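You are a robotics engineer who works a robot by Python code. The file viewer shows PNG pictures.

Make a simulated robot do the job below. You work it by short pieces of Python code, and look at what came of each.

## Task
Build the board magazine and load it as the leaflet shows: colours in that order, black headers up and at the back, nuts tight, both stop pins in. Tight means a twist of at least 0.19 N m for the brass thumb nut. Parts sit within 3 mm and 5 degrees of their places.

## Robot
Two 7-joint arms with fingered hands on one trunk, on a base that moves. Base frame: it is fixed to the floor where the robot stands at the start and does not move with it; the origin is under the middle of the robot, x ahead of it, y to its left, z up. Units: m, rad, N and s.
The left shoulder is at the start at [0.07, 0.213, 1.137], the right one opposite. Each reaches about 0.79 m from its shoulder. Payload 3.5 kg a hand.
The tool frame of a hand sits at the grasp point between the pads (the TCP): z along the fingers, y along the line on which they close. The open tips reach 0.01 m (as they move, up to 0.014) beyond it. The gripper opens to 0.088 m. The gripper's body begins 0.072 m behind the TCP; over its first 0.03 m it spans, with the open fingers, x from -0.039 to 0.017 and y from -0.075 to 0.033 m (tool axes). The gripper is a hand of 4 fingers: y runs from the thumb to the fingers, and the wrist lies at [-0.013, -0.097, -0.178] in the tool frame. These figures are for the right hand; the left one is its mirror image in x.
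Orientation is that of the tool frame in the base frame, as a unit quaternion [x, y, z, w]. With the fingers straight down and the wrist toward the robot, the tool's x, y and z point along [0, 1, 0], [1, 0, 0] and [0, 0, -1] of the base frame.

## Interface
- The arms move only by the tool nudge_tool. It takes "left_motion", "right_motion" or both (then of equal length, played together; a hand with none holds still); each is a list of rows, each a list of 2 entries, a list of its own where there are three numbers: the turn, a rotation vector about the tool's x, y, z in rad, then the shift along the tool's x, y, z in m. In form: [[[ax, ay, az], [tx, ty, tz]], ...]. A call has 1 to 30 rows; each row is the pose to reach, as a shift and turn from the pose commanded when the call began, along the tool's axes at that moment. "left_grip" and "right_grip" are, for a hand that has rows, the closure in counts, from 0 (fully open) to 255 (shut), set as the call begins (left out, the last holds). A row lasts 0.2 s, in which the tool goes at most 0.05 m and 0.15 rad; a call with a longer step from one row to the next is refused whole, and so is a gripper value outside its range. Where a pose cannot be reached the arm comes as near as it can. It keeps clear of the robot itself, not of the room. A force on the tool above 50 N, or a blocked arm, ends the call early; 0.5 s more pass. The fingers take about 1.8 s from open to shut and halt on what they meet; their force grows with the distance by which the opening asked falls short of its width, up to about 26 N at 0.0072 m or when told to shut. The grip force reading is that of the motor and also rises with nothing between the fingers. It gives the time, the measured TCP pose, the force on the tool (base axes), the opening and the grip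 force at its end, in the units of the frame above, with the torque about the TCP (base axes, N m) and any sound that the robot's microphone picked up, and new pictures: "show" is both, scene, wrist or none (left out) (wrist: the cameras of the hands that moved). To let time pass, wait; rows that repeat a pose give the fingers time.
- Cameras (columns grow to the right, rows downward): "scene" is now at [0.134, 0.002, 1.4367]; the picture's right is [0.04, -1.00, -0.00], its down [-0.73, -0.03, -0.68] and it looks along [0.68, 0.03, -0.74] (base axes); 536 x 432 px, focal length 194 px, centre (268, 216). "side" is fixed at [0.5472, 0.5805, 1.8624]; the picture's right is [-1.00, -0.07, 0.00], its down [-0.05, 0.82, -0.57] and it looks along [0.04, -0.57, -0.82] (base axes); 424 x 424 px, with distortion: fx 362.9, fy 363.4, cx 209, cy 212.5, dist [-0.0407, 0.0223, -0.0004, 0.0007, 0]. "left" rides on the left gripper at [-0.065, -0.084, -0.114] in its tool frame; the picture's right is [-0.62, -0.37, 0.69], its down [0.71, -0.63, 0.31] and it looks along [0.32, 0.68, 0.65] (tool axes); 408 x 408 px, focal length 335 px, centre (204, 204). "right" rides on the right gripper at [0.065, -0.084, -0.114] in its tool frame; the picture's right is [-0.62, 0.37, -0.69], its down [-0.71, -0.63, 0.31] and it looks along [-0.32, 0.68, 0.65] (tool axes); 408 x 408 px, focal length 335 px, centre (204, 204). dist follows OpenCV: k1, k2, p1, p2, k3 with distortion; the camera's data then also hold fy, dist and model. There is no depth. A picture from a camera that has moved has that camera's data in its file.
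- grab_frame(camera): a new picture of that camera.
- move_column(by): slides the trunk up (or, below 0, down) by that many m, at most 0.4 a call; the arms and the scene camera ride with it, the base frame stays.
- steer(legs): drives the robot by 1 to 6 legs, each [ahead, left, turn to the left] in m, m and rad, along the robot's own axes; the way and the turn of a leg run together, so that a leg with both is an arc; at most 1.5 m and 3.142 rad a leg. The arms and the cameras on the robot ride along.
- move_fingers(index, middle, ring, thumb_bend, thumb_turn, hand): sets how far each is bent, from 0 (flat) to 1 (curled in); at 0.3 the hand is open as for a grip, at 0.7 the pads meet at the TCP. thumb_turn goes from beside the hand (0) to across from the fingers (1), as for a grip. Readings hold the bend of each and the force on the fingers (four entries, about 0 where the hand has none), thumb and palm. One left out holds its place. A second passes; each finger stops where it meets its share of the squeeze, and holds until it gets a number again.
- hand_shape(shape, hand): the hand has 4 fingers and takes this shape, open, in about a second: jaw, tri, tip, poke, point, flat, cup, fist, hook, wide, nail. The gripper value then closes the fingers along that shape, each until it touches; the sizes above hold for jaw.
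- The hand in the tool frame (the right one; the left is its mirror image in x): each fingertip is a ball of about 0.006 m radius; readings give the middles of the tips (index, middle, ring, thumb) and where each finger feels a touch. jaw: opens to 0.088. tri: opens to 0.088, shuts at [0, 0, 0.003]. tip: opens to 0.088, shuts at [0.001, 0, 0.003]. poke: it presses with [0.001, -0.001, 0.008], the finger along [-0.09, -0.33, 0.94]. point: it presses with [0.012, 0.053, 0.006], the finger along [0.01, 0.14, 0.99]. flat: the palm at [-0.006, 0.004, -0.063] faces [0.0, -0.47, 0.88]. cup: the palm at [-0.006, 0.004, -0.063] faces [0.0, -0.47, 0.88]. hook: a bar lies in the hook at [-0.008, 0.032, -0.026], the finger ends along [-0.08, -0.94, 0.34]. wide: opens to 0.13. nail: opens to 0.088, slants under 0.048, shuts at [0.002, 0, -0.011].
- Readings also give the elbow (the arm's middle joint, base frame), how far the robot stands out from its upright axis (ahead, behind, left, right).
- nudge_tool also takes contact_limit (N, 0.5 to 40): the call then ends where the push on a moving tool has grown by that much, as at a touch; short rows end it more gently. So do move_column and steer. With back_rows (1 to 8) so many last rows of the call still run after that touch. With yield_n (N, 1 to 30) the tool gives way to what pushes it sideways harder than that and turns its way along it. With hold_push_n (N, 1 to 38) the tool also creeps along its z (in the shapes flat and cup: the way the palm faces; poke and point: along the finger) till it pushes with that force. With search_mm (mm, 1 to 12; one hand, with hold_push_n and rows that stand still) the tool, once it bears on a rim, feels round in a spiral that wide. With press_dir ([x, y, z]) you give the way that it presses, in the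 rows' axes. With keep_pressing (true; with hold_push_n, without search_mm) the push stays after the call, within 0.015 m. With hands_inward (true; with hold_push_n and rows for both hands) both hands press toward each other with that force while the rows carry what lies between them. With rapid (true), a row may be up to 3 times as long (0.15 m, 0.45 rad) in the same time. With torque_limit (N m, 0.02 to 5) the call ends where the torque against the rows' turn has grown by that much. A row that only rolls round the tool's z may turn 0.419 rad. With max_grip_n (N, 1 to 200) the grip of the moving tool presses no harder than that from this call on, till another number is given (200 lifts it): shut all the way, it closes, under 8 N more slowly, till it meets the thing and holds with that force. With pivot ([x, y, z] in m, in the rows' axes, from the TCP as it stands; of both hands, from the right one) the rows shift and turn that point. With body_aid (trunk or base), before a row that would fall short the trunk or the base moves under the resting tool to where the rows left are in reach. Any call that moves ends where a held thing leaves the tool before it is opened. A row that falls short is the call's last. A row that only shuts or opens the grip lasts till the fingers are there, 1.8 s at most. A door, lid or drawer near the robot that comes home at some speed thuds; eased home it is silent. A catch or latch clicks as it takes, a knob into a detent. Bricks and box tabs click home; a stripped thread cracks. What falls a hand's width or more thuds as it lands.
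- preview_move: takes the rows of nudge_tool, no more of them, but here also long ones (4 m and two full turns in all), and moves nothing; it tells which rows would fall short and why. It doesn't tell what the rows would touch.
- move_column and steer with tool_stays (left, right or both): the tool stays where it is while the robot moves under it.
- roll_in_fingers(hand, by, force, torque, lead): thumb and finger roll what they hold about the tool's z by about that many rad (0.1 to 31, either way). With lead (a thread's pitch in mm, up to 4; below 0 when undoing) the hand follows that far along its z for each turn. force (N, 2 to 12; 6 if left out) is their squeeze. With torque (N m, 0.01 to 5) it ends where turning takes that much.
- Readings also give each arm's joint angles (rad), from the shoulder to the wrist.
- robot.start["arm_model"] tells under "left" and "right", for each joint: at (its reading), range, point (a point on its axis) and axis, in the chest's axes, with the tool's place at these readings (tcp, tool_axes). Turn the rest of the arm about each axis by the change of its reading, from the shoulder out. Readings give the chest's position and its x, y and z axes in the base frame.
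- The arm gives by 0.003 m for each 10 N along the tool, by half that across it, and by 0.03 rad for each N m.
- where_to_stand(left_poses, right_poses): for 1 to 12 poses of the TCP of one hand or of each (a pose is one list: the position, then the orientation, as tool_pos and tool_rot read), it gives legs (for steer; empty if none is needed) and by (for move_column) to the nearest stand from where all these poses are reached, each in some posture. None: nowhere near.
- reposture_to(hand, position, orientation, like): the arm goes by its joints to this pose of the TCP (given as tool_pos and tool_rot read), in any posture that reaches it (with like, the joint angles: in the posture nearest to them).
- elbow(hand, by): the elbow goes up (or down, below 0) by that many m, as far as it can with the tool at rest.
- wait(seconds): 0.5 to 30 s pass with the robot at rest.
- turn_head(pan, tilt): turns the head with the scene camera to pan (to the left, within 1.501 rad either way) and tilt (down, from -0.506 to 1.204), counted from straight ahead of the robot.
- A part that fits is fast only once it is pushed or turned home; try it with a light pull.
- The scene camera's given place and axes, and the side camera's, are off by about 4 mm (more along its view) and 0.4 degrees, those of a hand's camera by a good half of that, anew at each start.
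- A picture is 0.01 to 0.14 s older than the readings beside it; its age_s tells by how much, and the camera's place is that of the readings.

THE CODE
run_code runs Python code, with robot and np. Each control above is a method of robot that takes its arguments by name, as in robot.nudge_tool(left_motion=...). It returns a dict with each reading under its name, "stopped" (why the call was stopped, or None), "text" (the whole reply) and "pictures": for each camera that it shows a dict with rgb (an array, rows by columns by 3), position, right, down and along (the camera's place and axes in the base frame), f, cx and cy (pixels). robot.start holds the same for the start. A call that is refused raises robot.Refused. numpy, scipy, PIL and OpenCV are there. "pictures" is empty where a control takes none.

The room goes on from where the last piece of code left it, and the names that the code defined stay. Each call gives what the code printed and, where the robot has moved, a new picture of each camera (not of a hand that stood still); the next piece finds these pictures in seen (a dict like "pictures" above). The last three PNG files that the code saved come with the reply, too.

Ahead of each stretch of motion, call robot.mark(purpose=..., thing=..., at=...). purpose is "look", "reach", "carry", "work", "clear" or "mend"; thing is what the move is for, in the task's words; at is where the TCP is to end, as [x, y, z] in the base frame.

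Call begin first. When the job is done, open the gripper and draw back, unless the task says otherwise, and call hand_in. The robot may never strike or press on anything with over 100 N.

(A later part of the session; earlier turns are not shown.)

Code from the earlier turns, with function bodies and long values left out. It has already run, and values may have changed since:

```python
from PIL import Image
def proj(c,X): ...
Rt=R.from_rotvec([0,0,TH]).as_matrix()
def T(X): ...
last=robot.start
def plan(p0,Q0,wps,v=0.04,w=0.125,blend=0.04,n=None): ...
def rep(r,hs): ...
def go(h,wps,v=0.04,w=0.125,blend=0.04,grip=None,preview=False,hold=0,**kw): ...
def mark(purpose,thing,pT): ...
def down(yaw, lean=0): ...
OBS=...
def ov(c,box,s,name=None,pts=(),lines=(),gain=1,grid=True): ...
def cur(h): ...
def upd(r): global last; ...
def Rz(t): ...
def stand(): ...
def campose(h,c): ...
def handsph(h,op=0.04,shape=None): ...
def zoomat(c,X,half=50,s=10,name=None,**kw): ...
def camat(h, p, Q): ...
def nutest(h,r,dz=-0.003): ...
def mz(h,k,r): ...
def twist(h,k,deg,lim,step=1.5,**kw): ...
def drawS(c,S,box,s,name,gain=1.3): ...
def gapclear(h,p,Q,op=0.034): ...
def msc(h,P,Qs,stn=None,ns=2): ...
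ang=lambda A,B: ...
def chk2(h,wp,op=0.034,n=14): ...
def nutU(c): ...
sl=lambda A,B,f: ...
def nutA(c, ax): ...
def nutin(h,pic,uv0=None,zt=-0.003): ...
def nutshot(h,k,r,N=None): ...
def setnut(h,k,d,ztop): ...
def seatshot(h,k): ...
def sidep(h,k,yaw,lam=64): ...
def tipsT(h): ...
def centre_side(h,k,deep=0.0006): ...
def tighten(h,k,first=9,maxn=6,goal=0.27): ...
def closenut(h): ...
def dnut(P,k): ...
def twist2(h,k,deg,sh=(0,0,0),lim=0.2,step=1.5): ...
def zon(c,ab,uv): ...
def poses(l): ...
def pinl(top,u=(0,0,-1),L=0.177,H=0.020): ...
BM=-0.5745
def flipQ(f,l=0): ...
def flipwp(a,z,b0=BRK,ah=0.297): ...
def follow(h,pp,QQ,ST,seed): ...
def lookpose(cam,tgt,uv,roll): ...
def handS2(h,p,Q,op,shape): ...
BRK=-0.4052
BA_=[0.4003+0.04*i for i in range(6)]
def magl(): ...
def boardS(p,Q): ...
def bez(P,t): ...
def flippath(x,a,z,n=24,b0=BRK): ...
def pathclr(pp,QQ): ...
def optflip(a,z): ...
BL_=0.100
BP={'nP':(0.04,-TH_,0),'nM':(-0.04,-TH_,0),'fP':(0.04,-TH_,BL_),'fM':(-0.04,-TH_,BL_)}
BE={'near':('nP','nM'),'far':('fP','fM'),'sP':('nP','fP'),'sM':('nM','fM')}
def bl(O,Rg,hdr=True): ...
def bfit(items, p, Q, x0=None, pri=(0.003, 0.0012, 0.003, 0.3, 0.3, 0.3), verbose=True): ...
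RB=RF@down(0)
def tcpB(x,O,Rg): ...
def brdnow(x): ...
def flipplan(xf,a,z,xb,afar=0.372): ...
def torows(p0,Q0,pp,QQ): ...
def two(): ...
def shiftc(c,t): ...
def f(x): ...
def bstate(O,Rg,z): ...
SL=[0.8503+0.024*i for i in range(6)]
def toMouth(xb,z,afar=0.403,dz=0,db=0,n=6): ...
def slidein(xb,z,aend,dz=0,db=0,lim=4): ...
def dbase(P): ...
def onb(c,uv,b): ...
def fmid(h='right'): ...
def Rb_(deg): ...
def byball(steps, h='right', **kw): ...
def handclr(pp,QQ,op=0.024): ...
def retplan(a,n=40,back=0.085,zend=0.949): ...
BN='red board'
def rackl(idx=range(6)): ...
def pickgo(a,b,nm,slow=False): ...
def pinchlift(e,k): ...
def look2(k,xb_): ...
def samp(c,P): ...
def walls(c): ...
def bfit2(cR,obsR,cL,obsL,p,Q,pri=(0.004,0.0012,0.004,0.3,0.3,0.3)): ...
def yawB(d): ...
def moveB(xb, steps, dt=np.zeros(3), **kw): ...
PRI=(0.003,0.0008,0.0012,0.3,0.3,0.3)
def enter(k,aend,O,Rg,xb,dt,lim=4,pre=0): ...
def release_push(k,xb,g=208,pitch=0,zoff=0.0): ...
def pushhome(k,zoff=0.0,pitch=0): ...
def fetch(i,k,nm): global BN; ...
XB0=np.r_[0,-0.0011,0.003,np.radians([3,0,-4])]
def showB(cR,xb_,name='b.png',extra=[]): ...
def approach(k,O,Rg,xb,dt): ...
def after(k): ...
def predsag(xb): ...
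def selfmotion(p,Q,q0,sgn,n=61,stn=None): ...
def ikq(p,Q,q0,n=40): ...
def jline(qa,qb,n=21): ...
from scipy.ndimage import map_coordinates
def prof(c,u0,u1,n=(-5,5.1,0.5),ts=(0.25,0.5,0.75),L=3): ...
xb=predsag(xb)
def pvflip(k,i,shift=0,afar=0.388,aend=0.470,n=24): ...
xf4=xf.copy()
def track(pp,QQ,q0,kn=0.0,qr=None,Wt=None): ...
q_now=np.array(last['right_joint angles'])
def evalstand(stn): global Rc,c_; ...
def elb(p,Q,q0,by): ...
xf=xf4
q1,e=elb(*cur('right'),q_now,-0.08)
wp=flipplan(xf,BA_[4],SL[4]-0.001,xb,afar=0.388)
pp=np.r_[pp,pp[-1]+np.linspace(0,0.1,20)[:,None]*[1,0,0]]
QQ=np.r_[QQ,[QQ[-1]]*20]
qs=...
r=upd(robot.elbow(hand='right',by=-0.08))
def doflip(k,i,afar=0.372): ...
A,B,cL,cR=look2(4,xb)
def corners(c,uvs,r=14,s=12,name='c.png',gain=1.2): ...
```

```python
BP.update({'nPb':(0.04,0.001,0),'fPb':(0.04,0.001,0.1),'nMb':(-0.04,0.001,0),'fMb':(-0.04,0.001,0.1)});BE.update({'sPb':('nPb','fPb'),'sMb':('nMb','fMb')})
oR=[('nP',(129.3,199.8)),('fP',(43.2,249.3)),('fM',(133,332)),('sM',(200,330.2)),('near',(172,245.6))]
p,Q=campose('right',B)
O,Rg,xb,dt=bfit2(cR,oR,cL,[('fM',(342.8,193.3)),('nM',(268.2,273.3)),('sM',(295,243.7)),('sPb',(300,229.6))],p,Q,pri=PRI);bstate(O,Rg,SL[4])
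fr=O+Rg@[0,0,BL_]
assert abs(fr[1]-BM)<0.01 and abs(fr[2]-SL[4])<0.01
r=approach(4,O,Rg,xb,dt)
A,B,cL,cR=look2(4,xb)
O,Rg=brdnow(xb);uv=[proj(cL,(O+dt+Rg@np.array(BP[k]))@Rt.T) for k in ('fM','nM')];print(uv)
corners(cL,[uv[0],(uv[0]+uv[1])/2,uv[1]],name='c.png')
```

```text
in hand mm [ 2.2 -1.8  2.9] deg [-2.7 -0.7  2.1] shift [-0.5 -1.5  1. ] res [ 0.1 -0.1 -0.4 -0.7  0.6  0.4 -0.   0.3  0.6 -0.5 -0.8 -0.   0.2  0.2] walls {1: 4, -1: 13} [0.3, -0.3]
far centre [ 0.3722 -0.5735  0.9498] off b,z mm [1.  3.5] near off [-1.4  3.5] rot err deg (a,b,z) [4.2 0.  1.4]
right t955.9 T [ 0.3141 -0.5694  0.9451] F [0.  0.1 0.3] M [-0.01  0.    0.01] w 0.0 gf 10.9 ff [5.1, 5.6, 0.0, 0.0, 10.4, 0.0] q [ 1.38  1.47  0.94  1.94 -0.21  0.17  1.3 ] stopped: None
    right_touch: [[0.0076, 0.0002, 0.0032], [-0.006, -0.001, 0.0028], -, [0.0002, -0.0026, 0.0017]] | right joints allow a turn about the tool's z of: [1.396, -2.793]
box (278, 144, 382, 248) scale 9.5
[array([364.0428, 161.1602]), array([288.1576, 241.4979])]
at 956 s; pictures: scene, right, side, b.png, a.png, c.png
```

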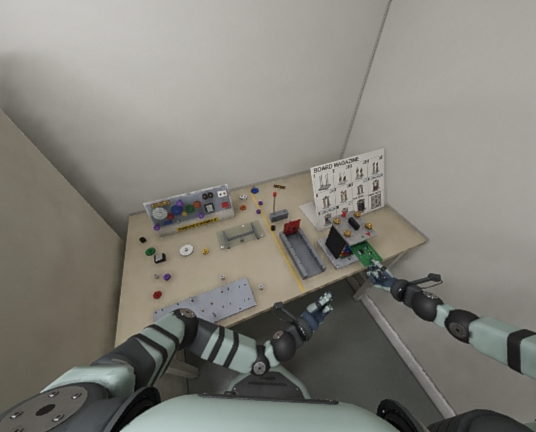

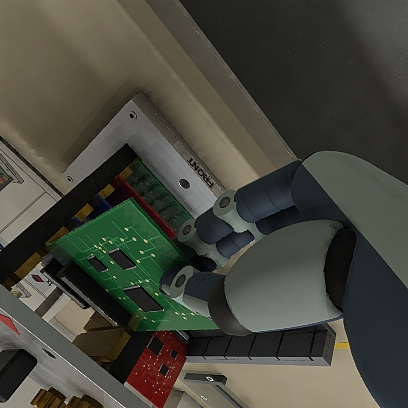

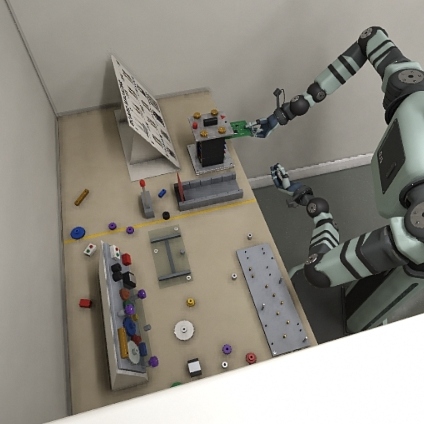

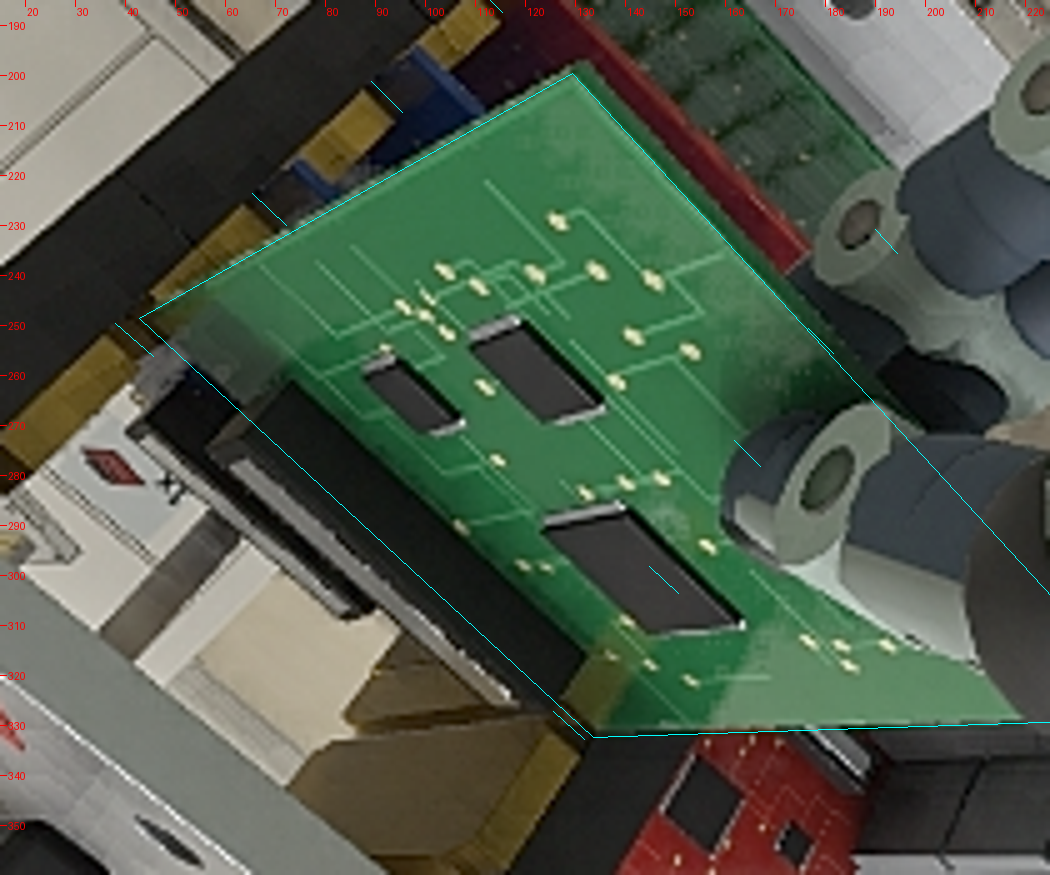

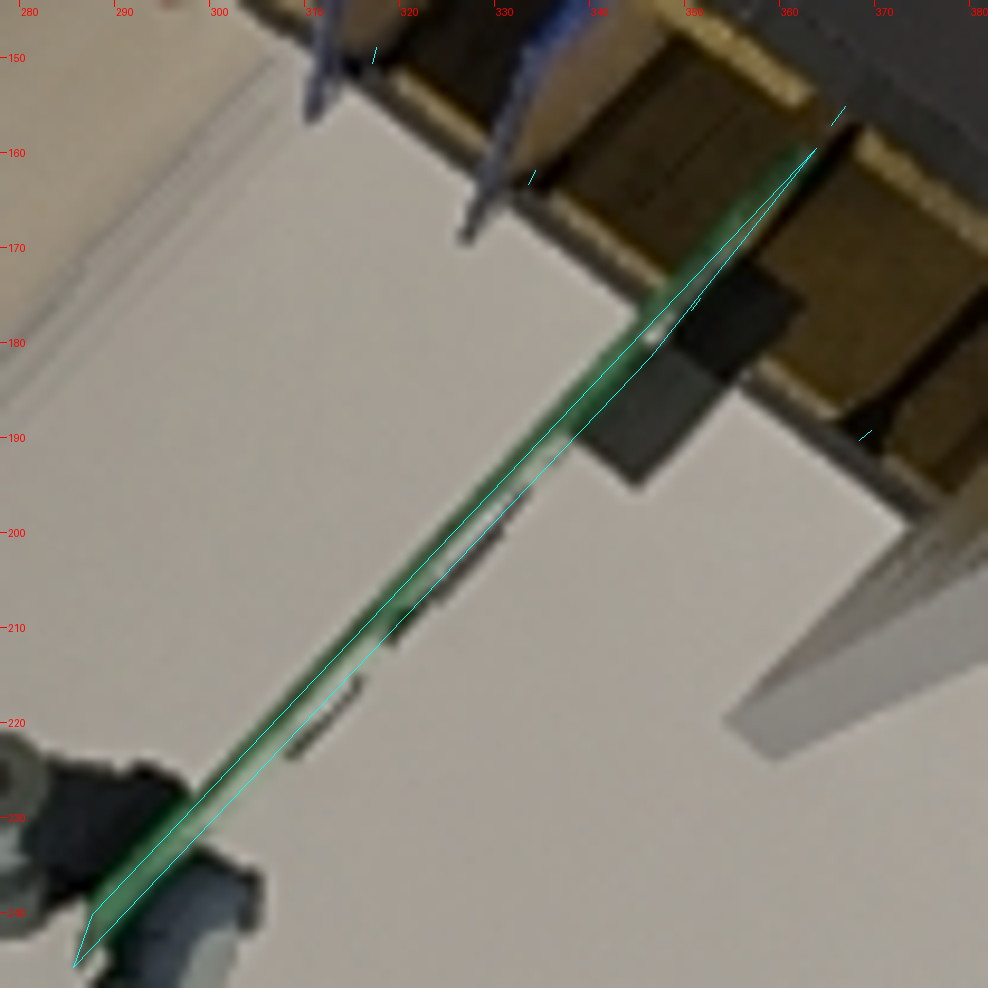

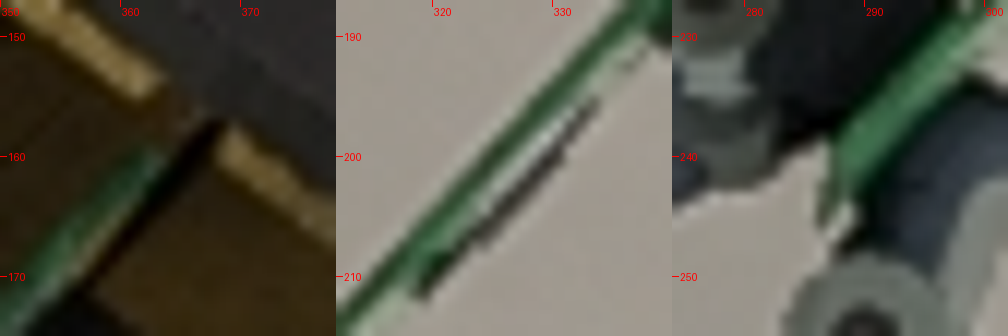

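```python
def edge(c,u0,u1,ts,lo=-4,hi=4,side=1):
    # outermost bright->dark silhouette edge seen from the +n side
    u0=np.array(u0,float);u1=np.array(u1,float);d=(u1-u0)/np.linalg.norm(u1-u0);nn=side*np.array([-d[1],d[0]]);s=np.arange(hi,lo,-0.1);out=[]
    for t in ts:
        m=u0+t*(u1-u0);P=m+s[:,None,None]*nn+np.linspace(-3,3,7)[None,:,None]*d
        v=np.mean([map_coordinates(c['rgb'][...,k].astype(float),[P[...,1]-0.5,P[...,0]-0.5],order=1).mean(1) for k in range(3)],0)
        th=(v[:5].mean()+v.min())/2;j=np.argmax(v<th);out.append(m+s[j]*nn)
    return out
eb=edge(cL,uv[0],uv[1],(0.35,0.55,0.75),lo=-2,hi=6);print(eb)
p,Q=campose('right',B)
O,Rg,xb,dt=bfit2(cR,oR,cL,[('fM',(363.7,160.6))]+[('sMb',e) for e in eb]+[('nP',(286.6,246.2))],p,Q,pri=PRI);bstate(O,Rg,SL[4])
fr=O+Rg@[0,0,BL_]
assert abs(fr[1]-BM)<0.003 and abs(fr[2]-SL[4])<0.003
r=enter(4,0.470,O,Rg,xb,dt,pre=1)
A,B,cL,cR=after(4)
```

```text
[array([335.6656, 187.5617]), array([320.5612, 203.6979]), array([305.6023, 219.9715])]
in hand mm [ 2.2 -1.8  2.9] deg [-2.7 -0.7  2. ] shift [-0.1 -0.6  0.8] res [ 0.1 -0.1 -0.4 -0.6  0.7  0.4  0.1  0.3  0.7 -0.1 -0.  -0.1 -0.4 -0.3  0.3] walls {1: 4, -1: 12} [0.2, -0.2]
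far centre [ 0.4043 -0.575   0.9466] off b,z mm [-0.5  0.3] near off [3.4 0.3] rot err deg (a,b,z) [ 0.1  0.  -2.2]
right t960.2 T [ 0.3802 -0.5731  0.9439] F [ 1.  -0.7  0.4] M [-0.01  0.01 -0.01] w 0.0 gf 10.9 ff [4.6, 5.9, 0.1, 0.0, 9.9, 0.0] q [ 1.41  1.27  0.96  1.78 -0.17  0.17  1.4 ] stopped: None
    right_touch: [[0.0071, -0.0005, 0.0038], [-0.0061, -0.0002, 0.0033], -, [-0.0002, -0.0028, 0.003]] | right joints allow a turn about the tool's z of: [2.269, -2.443]
far centre [ 0.4702 -0.5749  0.9457] off b,z mm [-0.4 -0.6] near off [-0.  -1.1] rot err deg (a,b,z) [-0.4 -0.3 -0.2]
box (293, 138, 389, 234) scale 10
at 960 s; pictures: scene, right, side, b.png, a.png
```

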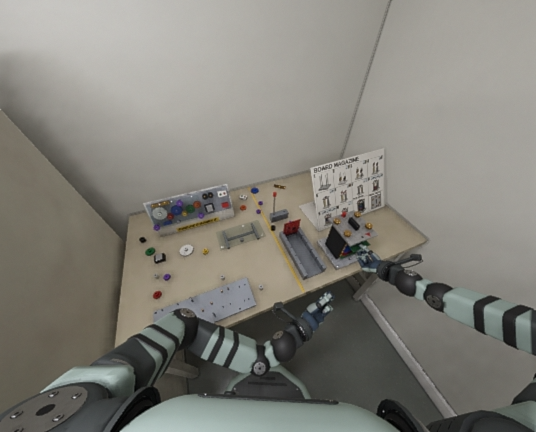

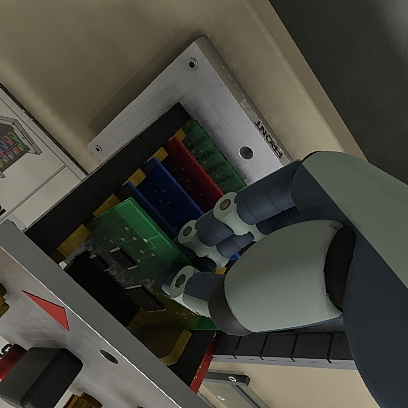

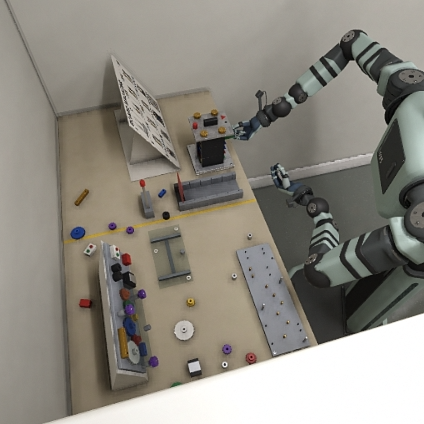

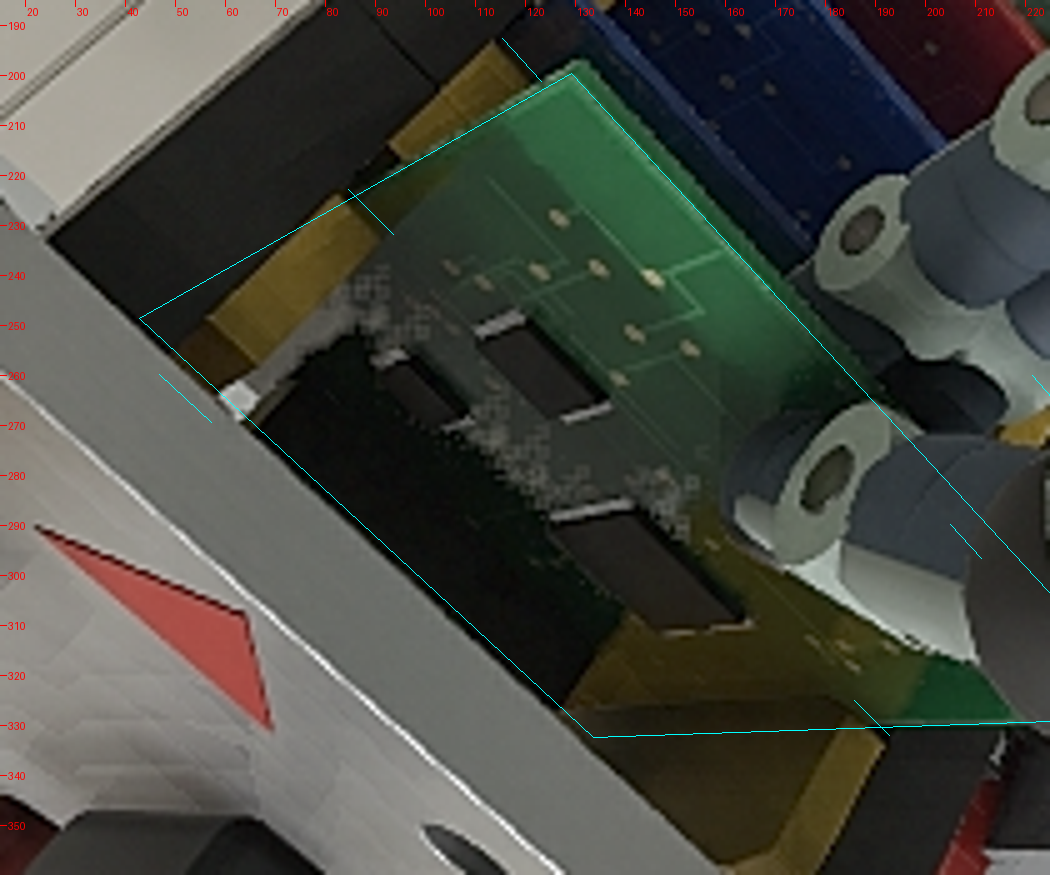

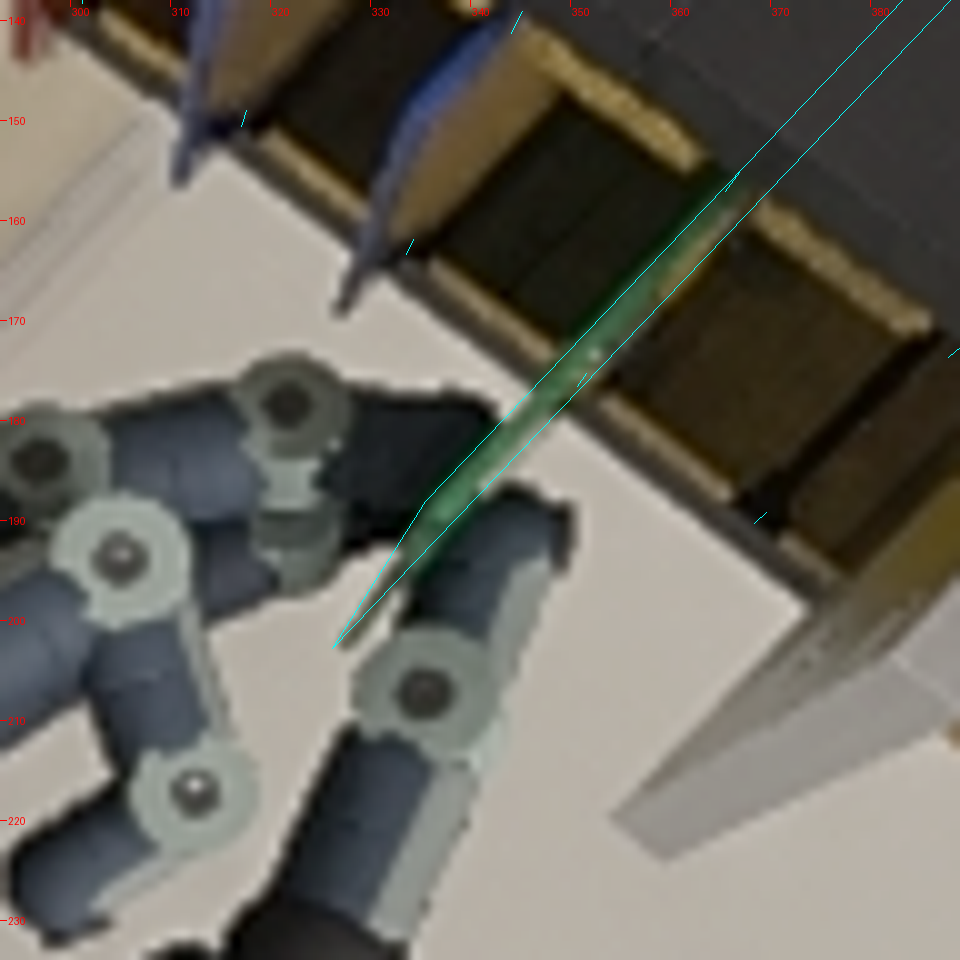

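```python
def tmid():
    p,Q=cur('right');return p+Q@np.array(last['right_fingertips'][3])
k=4;O,Rg=brdnow(xb);ae=O[0];p,Q=cur('right');z=SL[k]-0.002;ot=np.array([0.0003,-0.0102,0.0025]);t0=p+Q@ot
pts=[t0,t0,t0+[-0.004,0,0],t0+[-0.013,0,0],[ae-0.012,BM,t0[2]-0.0005],[ae-0.0135,BM,(t0[2]+z)/2],[ae-0.013,BM,z]];ds=[0,0,0,0,2,5,8]
QQ=[Rb_(d)@Q for d in ds];pp=[np.array(x)-q@ot for x,q in zip(pts,QQ)]
S=handsph('right',0.010,'tri')
for pq,q in list(zip(pp,QQ))+[(np.array([0.396,BM,z])-QQ[-1]@ot,QQ[-1])]: X=pq+S[:,:3]@q.T;print(np.round(pq,4),{o:round(float((OBS[o](X)-S[:,3]).min()*1000),1) for o in ('lid','mag')})
mark('reach',BN,pp[-1])
r=upd(robot.nudge_tool(right_motion=torows(p,Q,pp,QQ),right_grip=225));rep(r,['right']);m=tmid();print(m,fmid(),r['right_fingertips'])
A,B,cL,cR=two();zoomat(cL,[0.38,BM,SL[k]],45,10.5,name='a.png',gain=1.3,pts=[m,fmid()])
```

```text
[ 0.3799 -0.5724  0.9432] {'lid': 15.2, 'mag': 19.3}
[ 0.3799 -0.5724  0.9432] {'lid': 15.2, 'mag': 19.3}
[ 0.3759 -0.5724  0.9432] {'lid': 16.7, 'mag': 23.3}
[ 0.3669 -0.5724  0.9432] {'lid': 19.9, 'mag': 32.3}
[ 0.3558 -0.5746  0.9428] {'lid': 25.9, 'mag': 43.4}
[ 0.3538 -0.5746  0.9388] {'lid': 30.0, 'mag': 44.8}
[ 0.3538 -0.5746  0.9344] {'lid': 33.5, 'mag': 44.3}
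[ 0.3926 -0.5746  0.9344] {'lid': 13.6, 'mag': 5.4}
right t962.9 T [ 0.3525 -0.5745  0.9343] F [-0.4 -0.4 -0.1] M [-0.02  0.04 -0.01] w 0.0109 gf 0.0 ff [0.0, 0.1, 0.0, 0.1, 0.1, 0.1] q [1.5  1.34 0.96 1.84 0.06 0.18 1.43] stopped: None
    right joints allow a turn about the tool's z of: [2.269, -2.793]
[ 0.3562 -0.5741  0.9469] [ 0.3564 -0.5755  0.9227] [[0.0074, 0.0115, 0.0045], [-0.0073, 0.0118, 0.0034], [-0.0219, -0.0059, -0.0465], [-0.0002, -0.0125, 0.0016]]
box (292, 144, 382, 234) scale 10.5
at 963 s; pictures: scene, right, side, a.png
```

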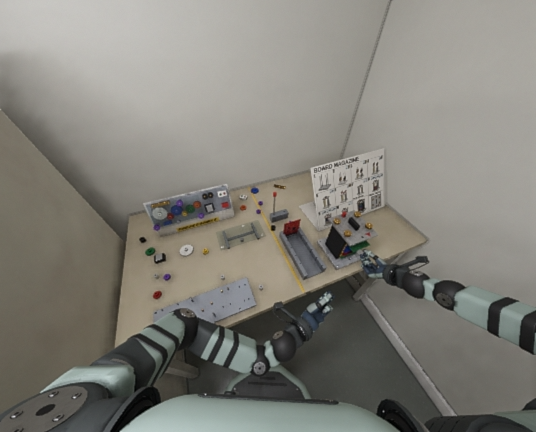

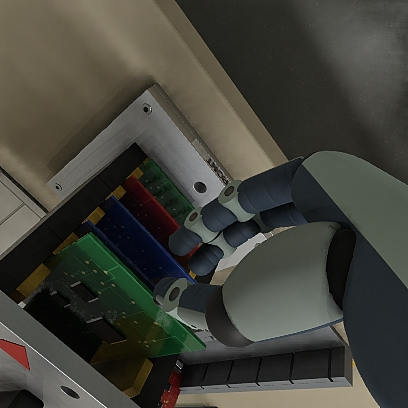

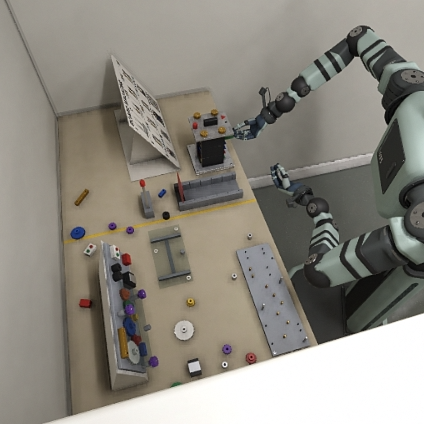

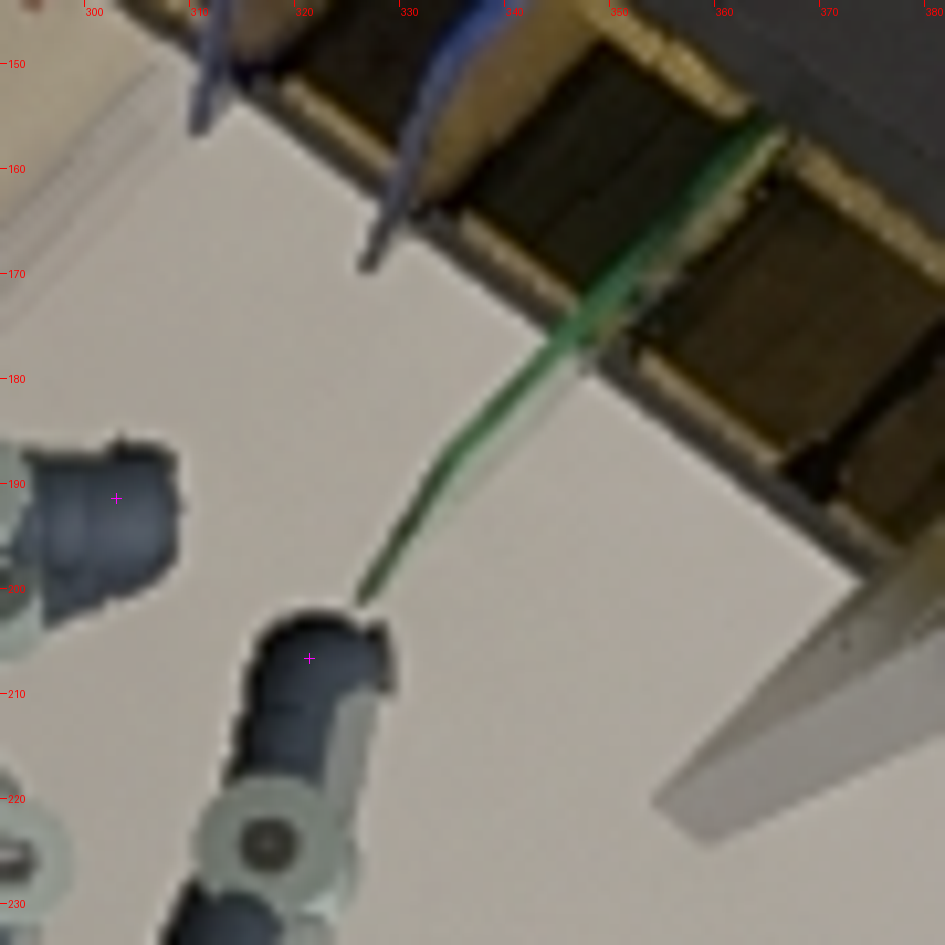

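```python
p,Q=cur('right');ot=np.array(last['right_fingertips'][3]);m=tmid()
As=np.r_[np.arange(m[0]+0.004,0.390,0.005),np.arange(0.391,0.4005,0.0015)]
QQ=[Rb_(min(3,1.0*(i+1)))@Q for i in range(len(As))];pp=[np.array([a,BM,0.9448])-q@ot for a,q in zip(As,QQ)]
mark('work',BN,np.array([0.393,BM,0.9448])-QQ[-1]@ot)
r=upd(robot.nudge_tool(right_motion=torows(p,Q,pp,QQ),contact_limit=2.5));rep(r,['right']);print(tmid(),fmid())
A,B,cL,cR=two();Oh=np.array([0.4,BM,SL[4]-0.0005])
zoomat(cL,[0.39,BM,SL[4]],45,10.5,name='a.png',lines=bl(Oh,RB,False)+bl(Oh-[0,0,0.024],RB,False),gain=1.3);ov(cR,(20,150,270,360),4,name='b.png',gain=1.3,lines=bl(Oh,RB,False)+bl(Oh-[0,0,0.024],RB,False))
```

```text
right t965.6 T [ 0.3897 -0.5747  0.9328] F [-1.2  0.6  1.1] M [-0.02 -0.03 -0.01] w 0.0096 gf 0.0 ff [0.0, 0.0, 0.1, 0.1, 1.5, 0.0] q [1.48 1.22 1.05 1.74 0.18 0.18 1.51] stopped: stopped in row 11 (right hand): the force on the tool changed by as much as was asked; the commanded pose now lies on the row's line, as far along as the tool got
    right_touch: [-, -, -, [-0.002, -0.0121, 0.0094]] | right joints allow a turn about the tool's z of: [2.269, -1.571] | stopped in row 11 (right hand): the force on the tool changed by as much as was asked; the commanded pose now lies on the row's line, as far along as the tool got
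[ 0.3931 -0.5739  0.9436] [ 0.3901 -0.5745  0.9205]
box (299, 137, 389, 227) scale 10.5
at 966 s; pictures: scene, right, side, a.png, b.png
```

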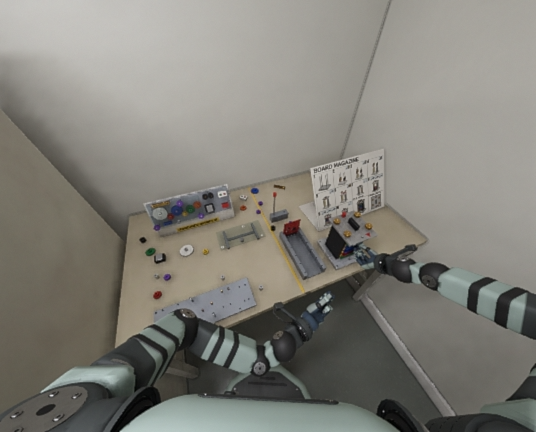

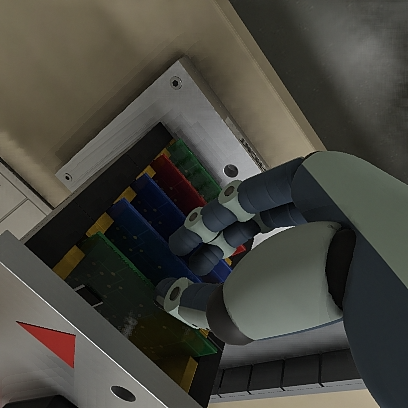

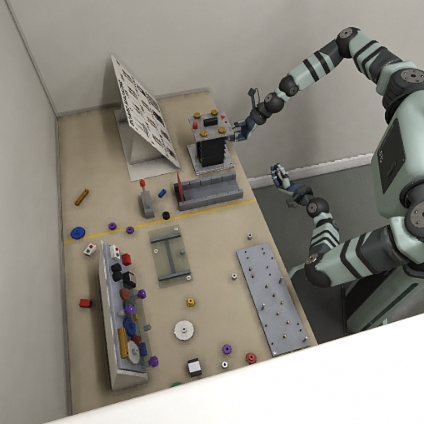

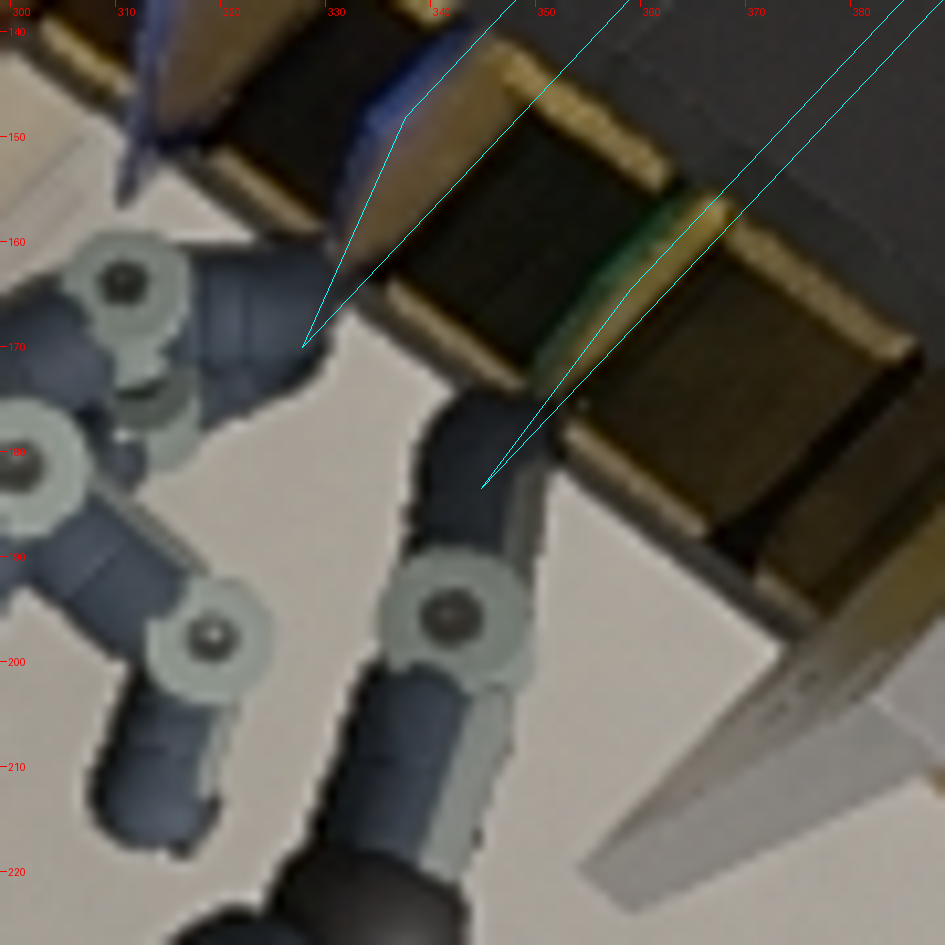

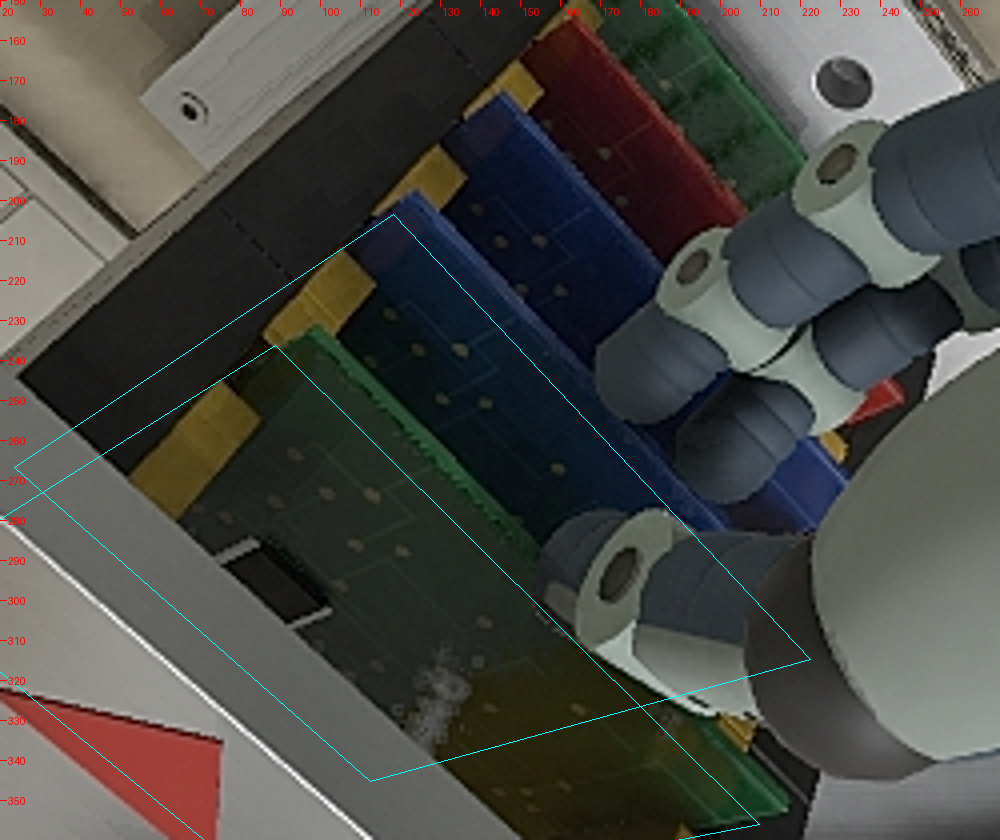

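```python
stn=stand();Rc=Rz(stn[2]);c_=stn[[0,1,3]]
BN='red board';i,k=5,5
wp=retplan(BA_[i]);p2,Q2=plan(*cur('right'),wp+[(np.array([BA_[5],BRK,0.915]),down(0))],v=0.012,w=0.04,blend=0.001)
for kn in (0,0.0007,0.0015):
    qs,el=track(p2,Q2,last['right_joint angles'],kn);print(np.round(qs.min(0),2),np.round(qs.max(0),2),np.round(qs[-1],2),np.round(el[-1],3))
pp,QQ=plan(*cur('right'),wp,v=0.036,w=0.135,blend=0.001);print(len(pp));handclr(pp,QQ,0.019)
print(robot.preview_move(right_motion=torows(*cur('right'),list(pp[-28:])+[np.array([BA_[5],BRK,0.915])],list(QQ[-28:])+[down(0)]))['text'])
print(OBS.keys())
S=handsph('right',0.019,'tri');X=np.array([BA_[5],BRK,0.917])+S[:,:3]@down(0).T;print({o:round(float((OBS[o](X)-S[:,3]).min()*1000),1) for o in OBS})
```

```text
[ 1.47  0.14  0.94  0.75  0.17 -0.16 -1.07] [1.81 1.55 1.14 2.05 0.65 0.16 1.5 ] [ 1.53  0.14  0.94  0.75  0.46 -0.16 -1.07] [ 0.249 -0.401  1.23 ]
[ 1.47  0.12  0.8   0.77  0.17 -0.2  -0.95] [1.86 1.55 1.07 2.05 0.6  0.16 1.5 ] [ 1.57  0.12  0.8   0.77  0.38 -0.2  -0.95] [ 0.251 -0.398  1.237]
[ 1.48  0.1   0.7   0.78  0.17 -0.22 -0.86] [1.91 1.55 1.04 2.05 0.56 0.16 1.5 ] [ 1.59  0.1   0.7   0.78  0.31 -0.22 -0.85] [ 0.253 -0.394  1.243]
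26
rack [ 94 106 109 110 108 106 102  98  93  88  81  75  69  63  60  60  62  64  66  67  66  64  57  45  25  10]
mag [ 25  52  69  79  86  89  89  87  84  80  73  62  51  43  39  36  37  42  50  58  65  77  95 112 113 106]
lid [20 30 42 50 55 59 61 58 53 49 42 31 20 18 15 19 26 34 42 50 57 63 79 94 99 91]
rodFL [ 53  64  74  81  86  89  91  89  84  79  72  60  47  34  28  25  26  29  38  56  78  99 115 127 133 129]
every row is in reach
right fingertips at the last pose, as now bent (base frame): [[0.709, -0.18, 0.909], [0.714, -0.193, 0.91], [0.702, -0.212, 0.96], [0.689, -0.194, 0.91]]
dict_keys(['leaf', 'prop', 'pin1', 'pin2', 'sample', 'mag', 'rack', 'table', 'back', 'cab', 'rwall', 'lid', 'handle', 'rodFL', 'rodBL', 'rodFR', 'rodBR'])
{'leaf': 93.4, 'prop': 160.8, 'pin1': 72.0, 'pin2': 69.7, 'sample': 246.4, 'mag': 90.7, 'rack': -22.0, 'table': 84.0, 'back': 384.5, 'cab': 646.2, 'rwall': 532.8, 'lid': 74.9, 'handle': 134.4, 'rodFL': 114.6, 'rodBL': 81.3, 'rodFR': 189.3, 'rodBR': 168.6}
at 966 s; pictures: scene, side
```

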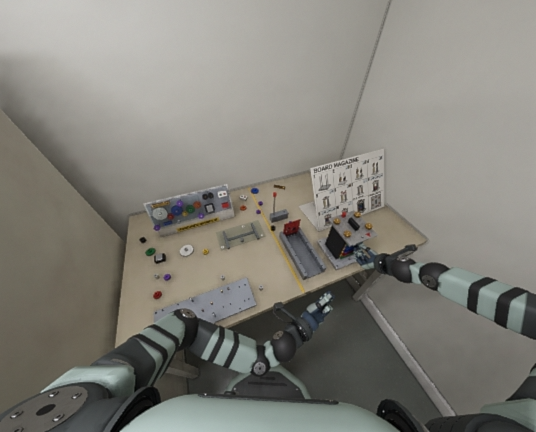

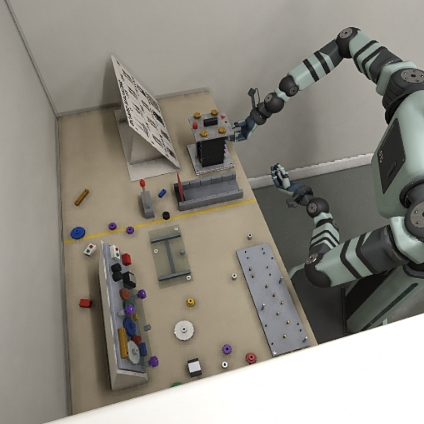

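```python
wp0=retplan(BA_[i]);n=len(wp0);s=np.linspace(0,1,n)
bump=np.sin(np.pi*np.clip((s-0.15)/0.75,0,1))**2
wp=[(p_+b_*np.array([0,0.012,0.018]),Q_) for (p_,Q_),b_ in zip(wp0,bump)]
pp,QQ=plan(*cur('right'),wp,v=0.036,w=0.135,blend=0.001);print(len(pp));handclr(pp,QQ,0.019)
S=handsph('right',0.019,'tri');X=pp[:,None]+np.einsum('nij,kj->nki',QQ,S[:,:3])
c=min((OBS[o](X[3:-3].reshape(-1,3)).reshape(-1,len(S))-S[:,3]).min() for o in ('rack','mag','lid','handle','rodFL'))
t=robot.preview_move(right_motion=torows(*cur('right'),pp[:30],QQ[:30]))['text'];print(t,c)
assert c>0.022 and 'every row is in reach' in t
mark('reach',BN,wp[-1][0]);r=go('right',wp,v=0.036,w=0.135,blend=0.001,grip=203)
A,B,cL,cR=two();ov(cR,(60,190,230,340),4,name='c.png',lines=rackl([i]),gain=1.2)
Oh=np.array([0.4,BM,SL[k-1]-0.0005]);zoomat(cL,[0.40,BM,SL[k-1]-0.01],45,9,name='a.png',lines=bl(Oh,RB,False)+bl(Oh-[0,0,0.024],RB,False),gain=1.3)
assert not r['stopped']
r,e=pickgo(BA_[i]+0.0003,BRK+0.0004,BN);assert np.abs(e).max()<0.004
r=pinchlift(e,k)
A,B,cL,cR=two();showB(cR,XB0)
```

```text
26
rack [ 94 106 109 110 107 105 101  98  94  90  86  82  78  76  75  76  78  79  79  77  74  68  59  45  25  10]
mag [ 25  52  69  79  86  90  89  88  85  82  76  67  61  58  55  55  55  59  65  69  73  82  97 112 113 106]
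lid [20 30 42 50 55 59 60 57 54 51 45 37 34 33 36 38 45 51 57 61 65 68 81 94 99 91]
every row is in reach
right fingertips at the last pose, as now bent (base frame): [[0.709, -0.18, 0.943], [0.714, -0.193, 0.944], [0.702, -0.212, 0.994], [0.689, -0.194, 0.944]] 0.032808772970178694
right t971.7 T [ 0.6022 -0.408   0.9464] F [-0.4  0.6 -0.3] M [-0.   -0.01 -0.01] w 0.0168 gf 0.0 ff [0.1, 0.0, 0.1, 0.0, 0.0, 0.0] q [ 1.63  0.17  0.93  0.87  0.5  -0.14 -1.02] stopped: None
    right joints allow a turn about the tool's z of: [0.698, -0.524]
    err mm [ 1.8 -0.8 -3.3] deg [-0.    0.07 -0.03]
box (298, 124, 388, 214) scale 9
d [-0.0015  0.0012 -0.0287]
right t973.0 T [ 0.6009 -0.4054  0.9182] F [-0.3  0.5  0.1] M [0.   0.01 0.  ] w 0.0168 gf 0.1 ff [0.0, 0.0, 0.1, 0.0, 0.1, 0.0] q [ 1.57  0.15  0.91  0.82  0.45 -0.13 -1.03] stopped: None
    right joints allow a turn about the tool's z of: [0.698, -0.524]
err [-0.7  0.3  1. ] [[0.008, 0.0151, 0.0046], [-0.0065, 0.0153, 0.0029], [-0.0219, -0.0059, -0.0465], [-0.0001, -0.0158, 0.0029]]
right t975.2 T [ 0.6004 -0.4052  0.919 ] F [1.5 1.3 0.6] M [-0.   -0.03 -0.04] w 0.0 gf 11.4 ff [6.4, 3.8, 0.1, 0.1, 10.1, 0.0] q [ 1.56  0.15  0.91  0.82  0.45 -0.13 -1.03] stopped: None
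    left_mean force: [0.15, 0.03, -0.03] | right_mean force: [0.24, 0.34, 0.07] | right_touch: [[0.0067, 0.0005, 0.0036], [-0.0074, -0.0009, 0.003], -, [-0.0002, -0.0016, 0.0022]] | right joints allow a turn about the tool's z of: [0.698, -0.524]
[[0.0075, 0.0023, 0.0041], [-0.0076, 0.0044, 0.0032], [-0.0211, -0.0053, -0.0538], [-0.0004, -0.0065, 0.0028]]
right t977.1 T [ 0.6007 -0.4053  1.0012] F [-0.4  0.4 -0.5] M [0.01 0.02 0.02] w 0.0 gf 11.0 ff [5.7, 4.8, 0.0, 0.0, 10.6, 0.0] q [ 1.76  0.21  0.96  0.97  0.58 -0.16 -1.  ] stopped: None
    right_touch: [[0.0073, -0.0014, 0.0034], [-0.008, 0.0005, 0.0021], -, [-0.0012, -0.0024, 0.0022]] | right joints allow a turn about the tool's z of: [0.873, -0.698]
[[0.0075, 0.0023, 0.0041], [-0.0076, 0.0044, 0.0032], [-0.0208, -0.0046, -0.0558], [-0.0004, -0.0065, 0.0028]]
at 977 s; pictures: scene, right, side, c.png, a.png, b.png
```

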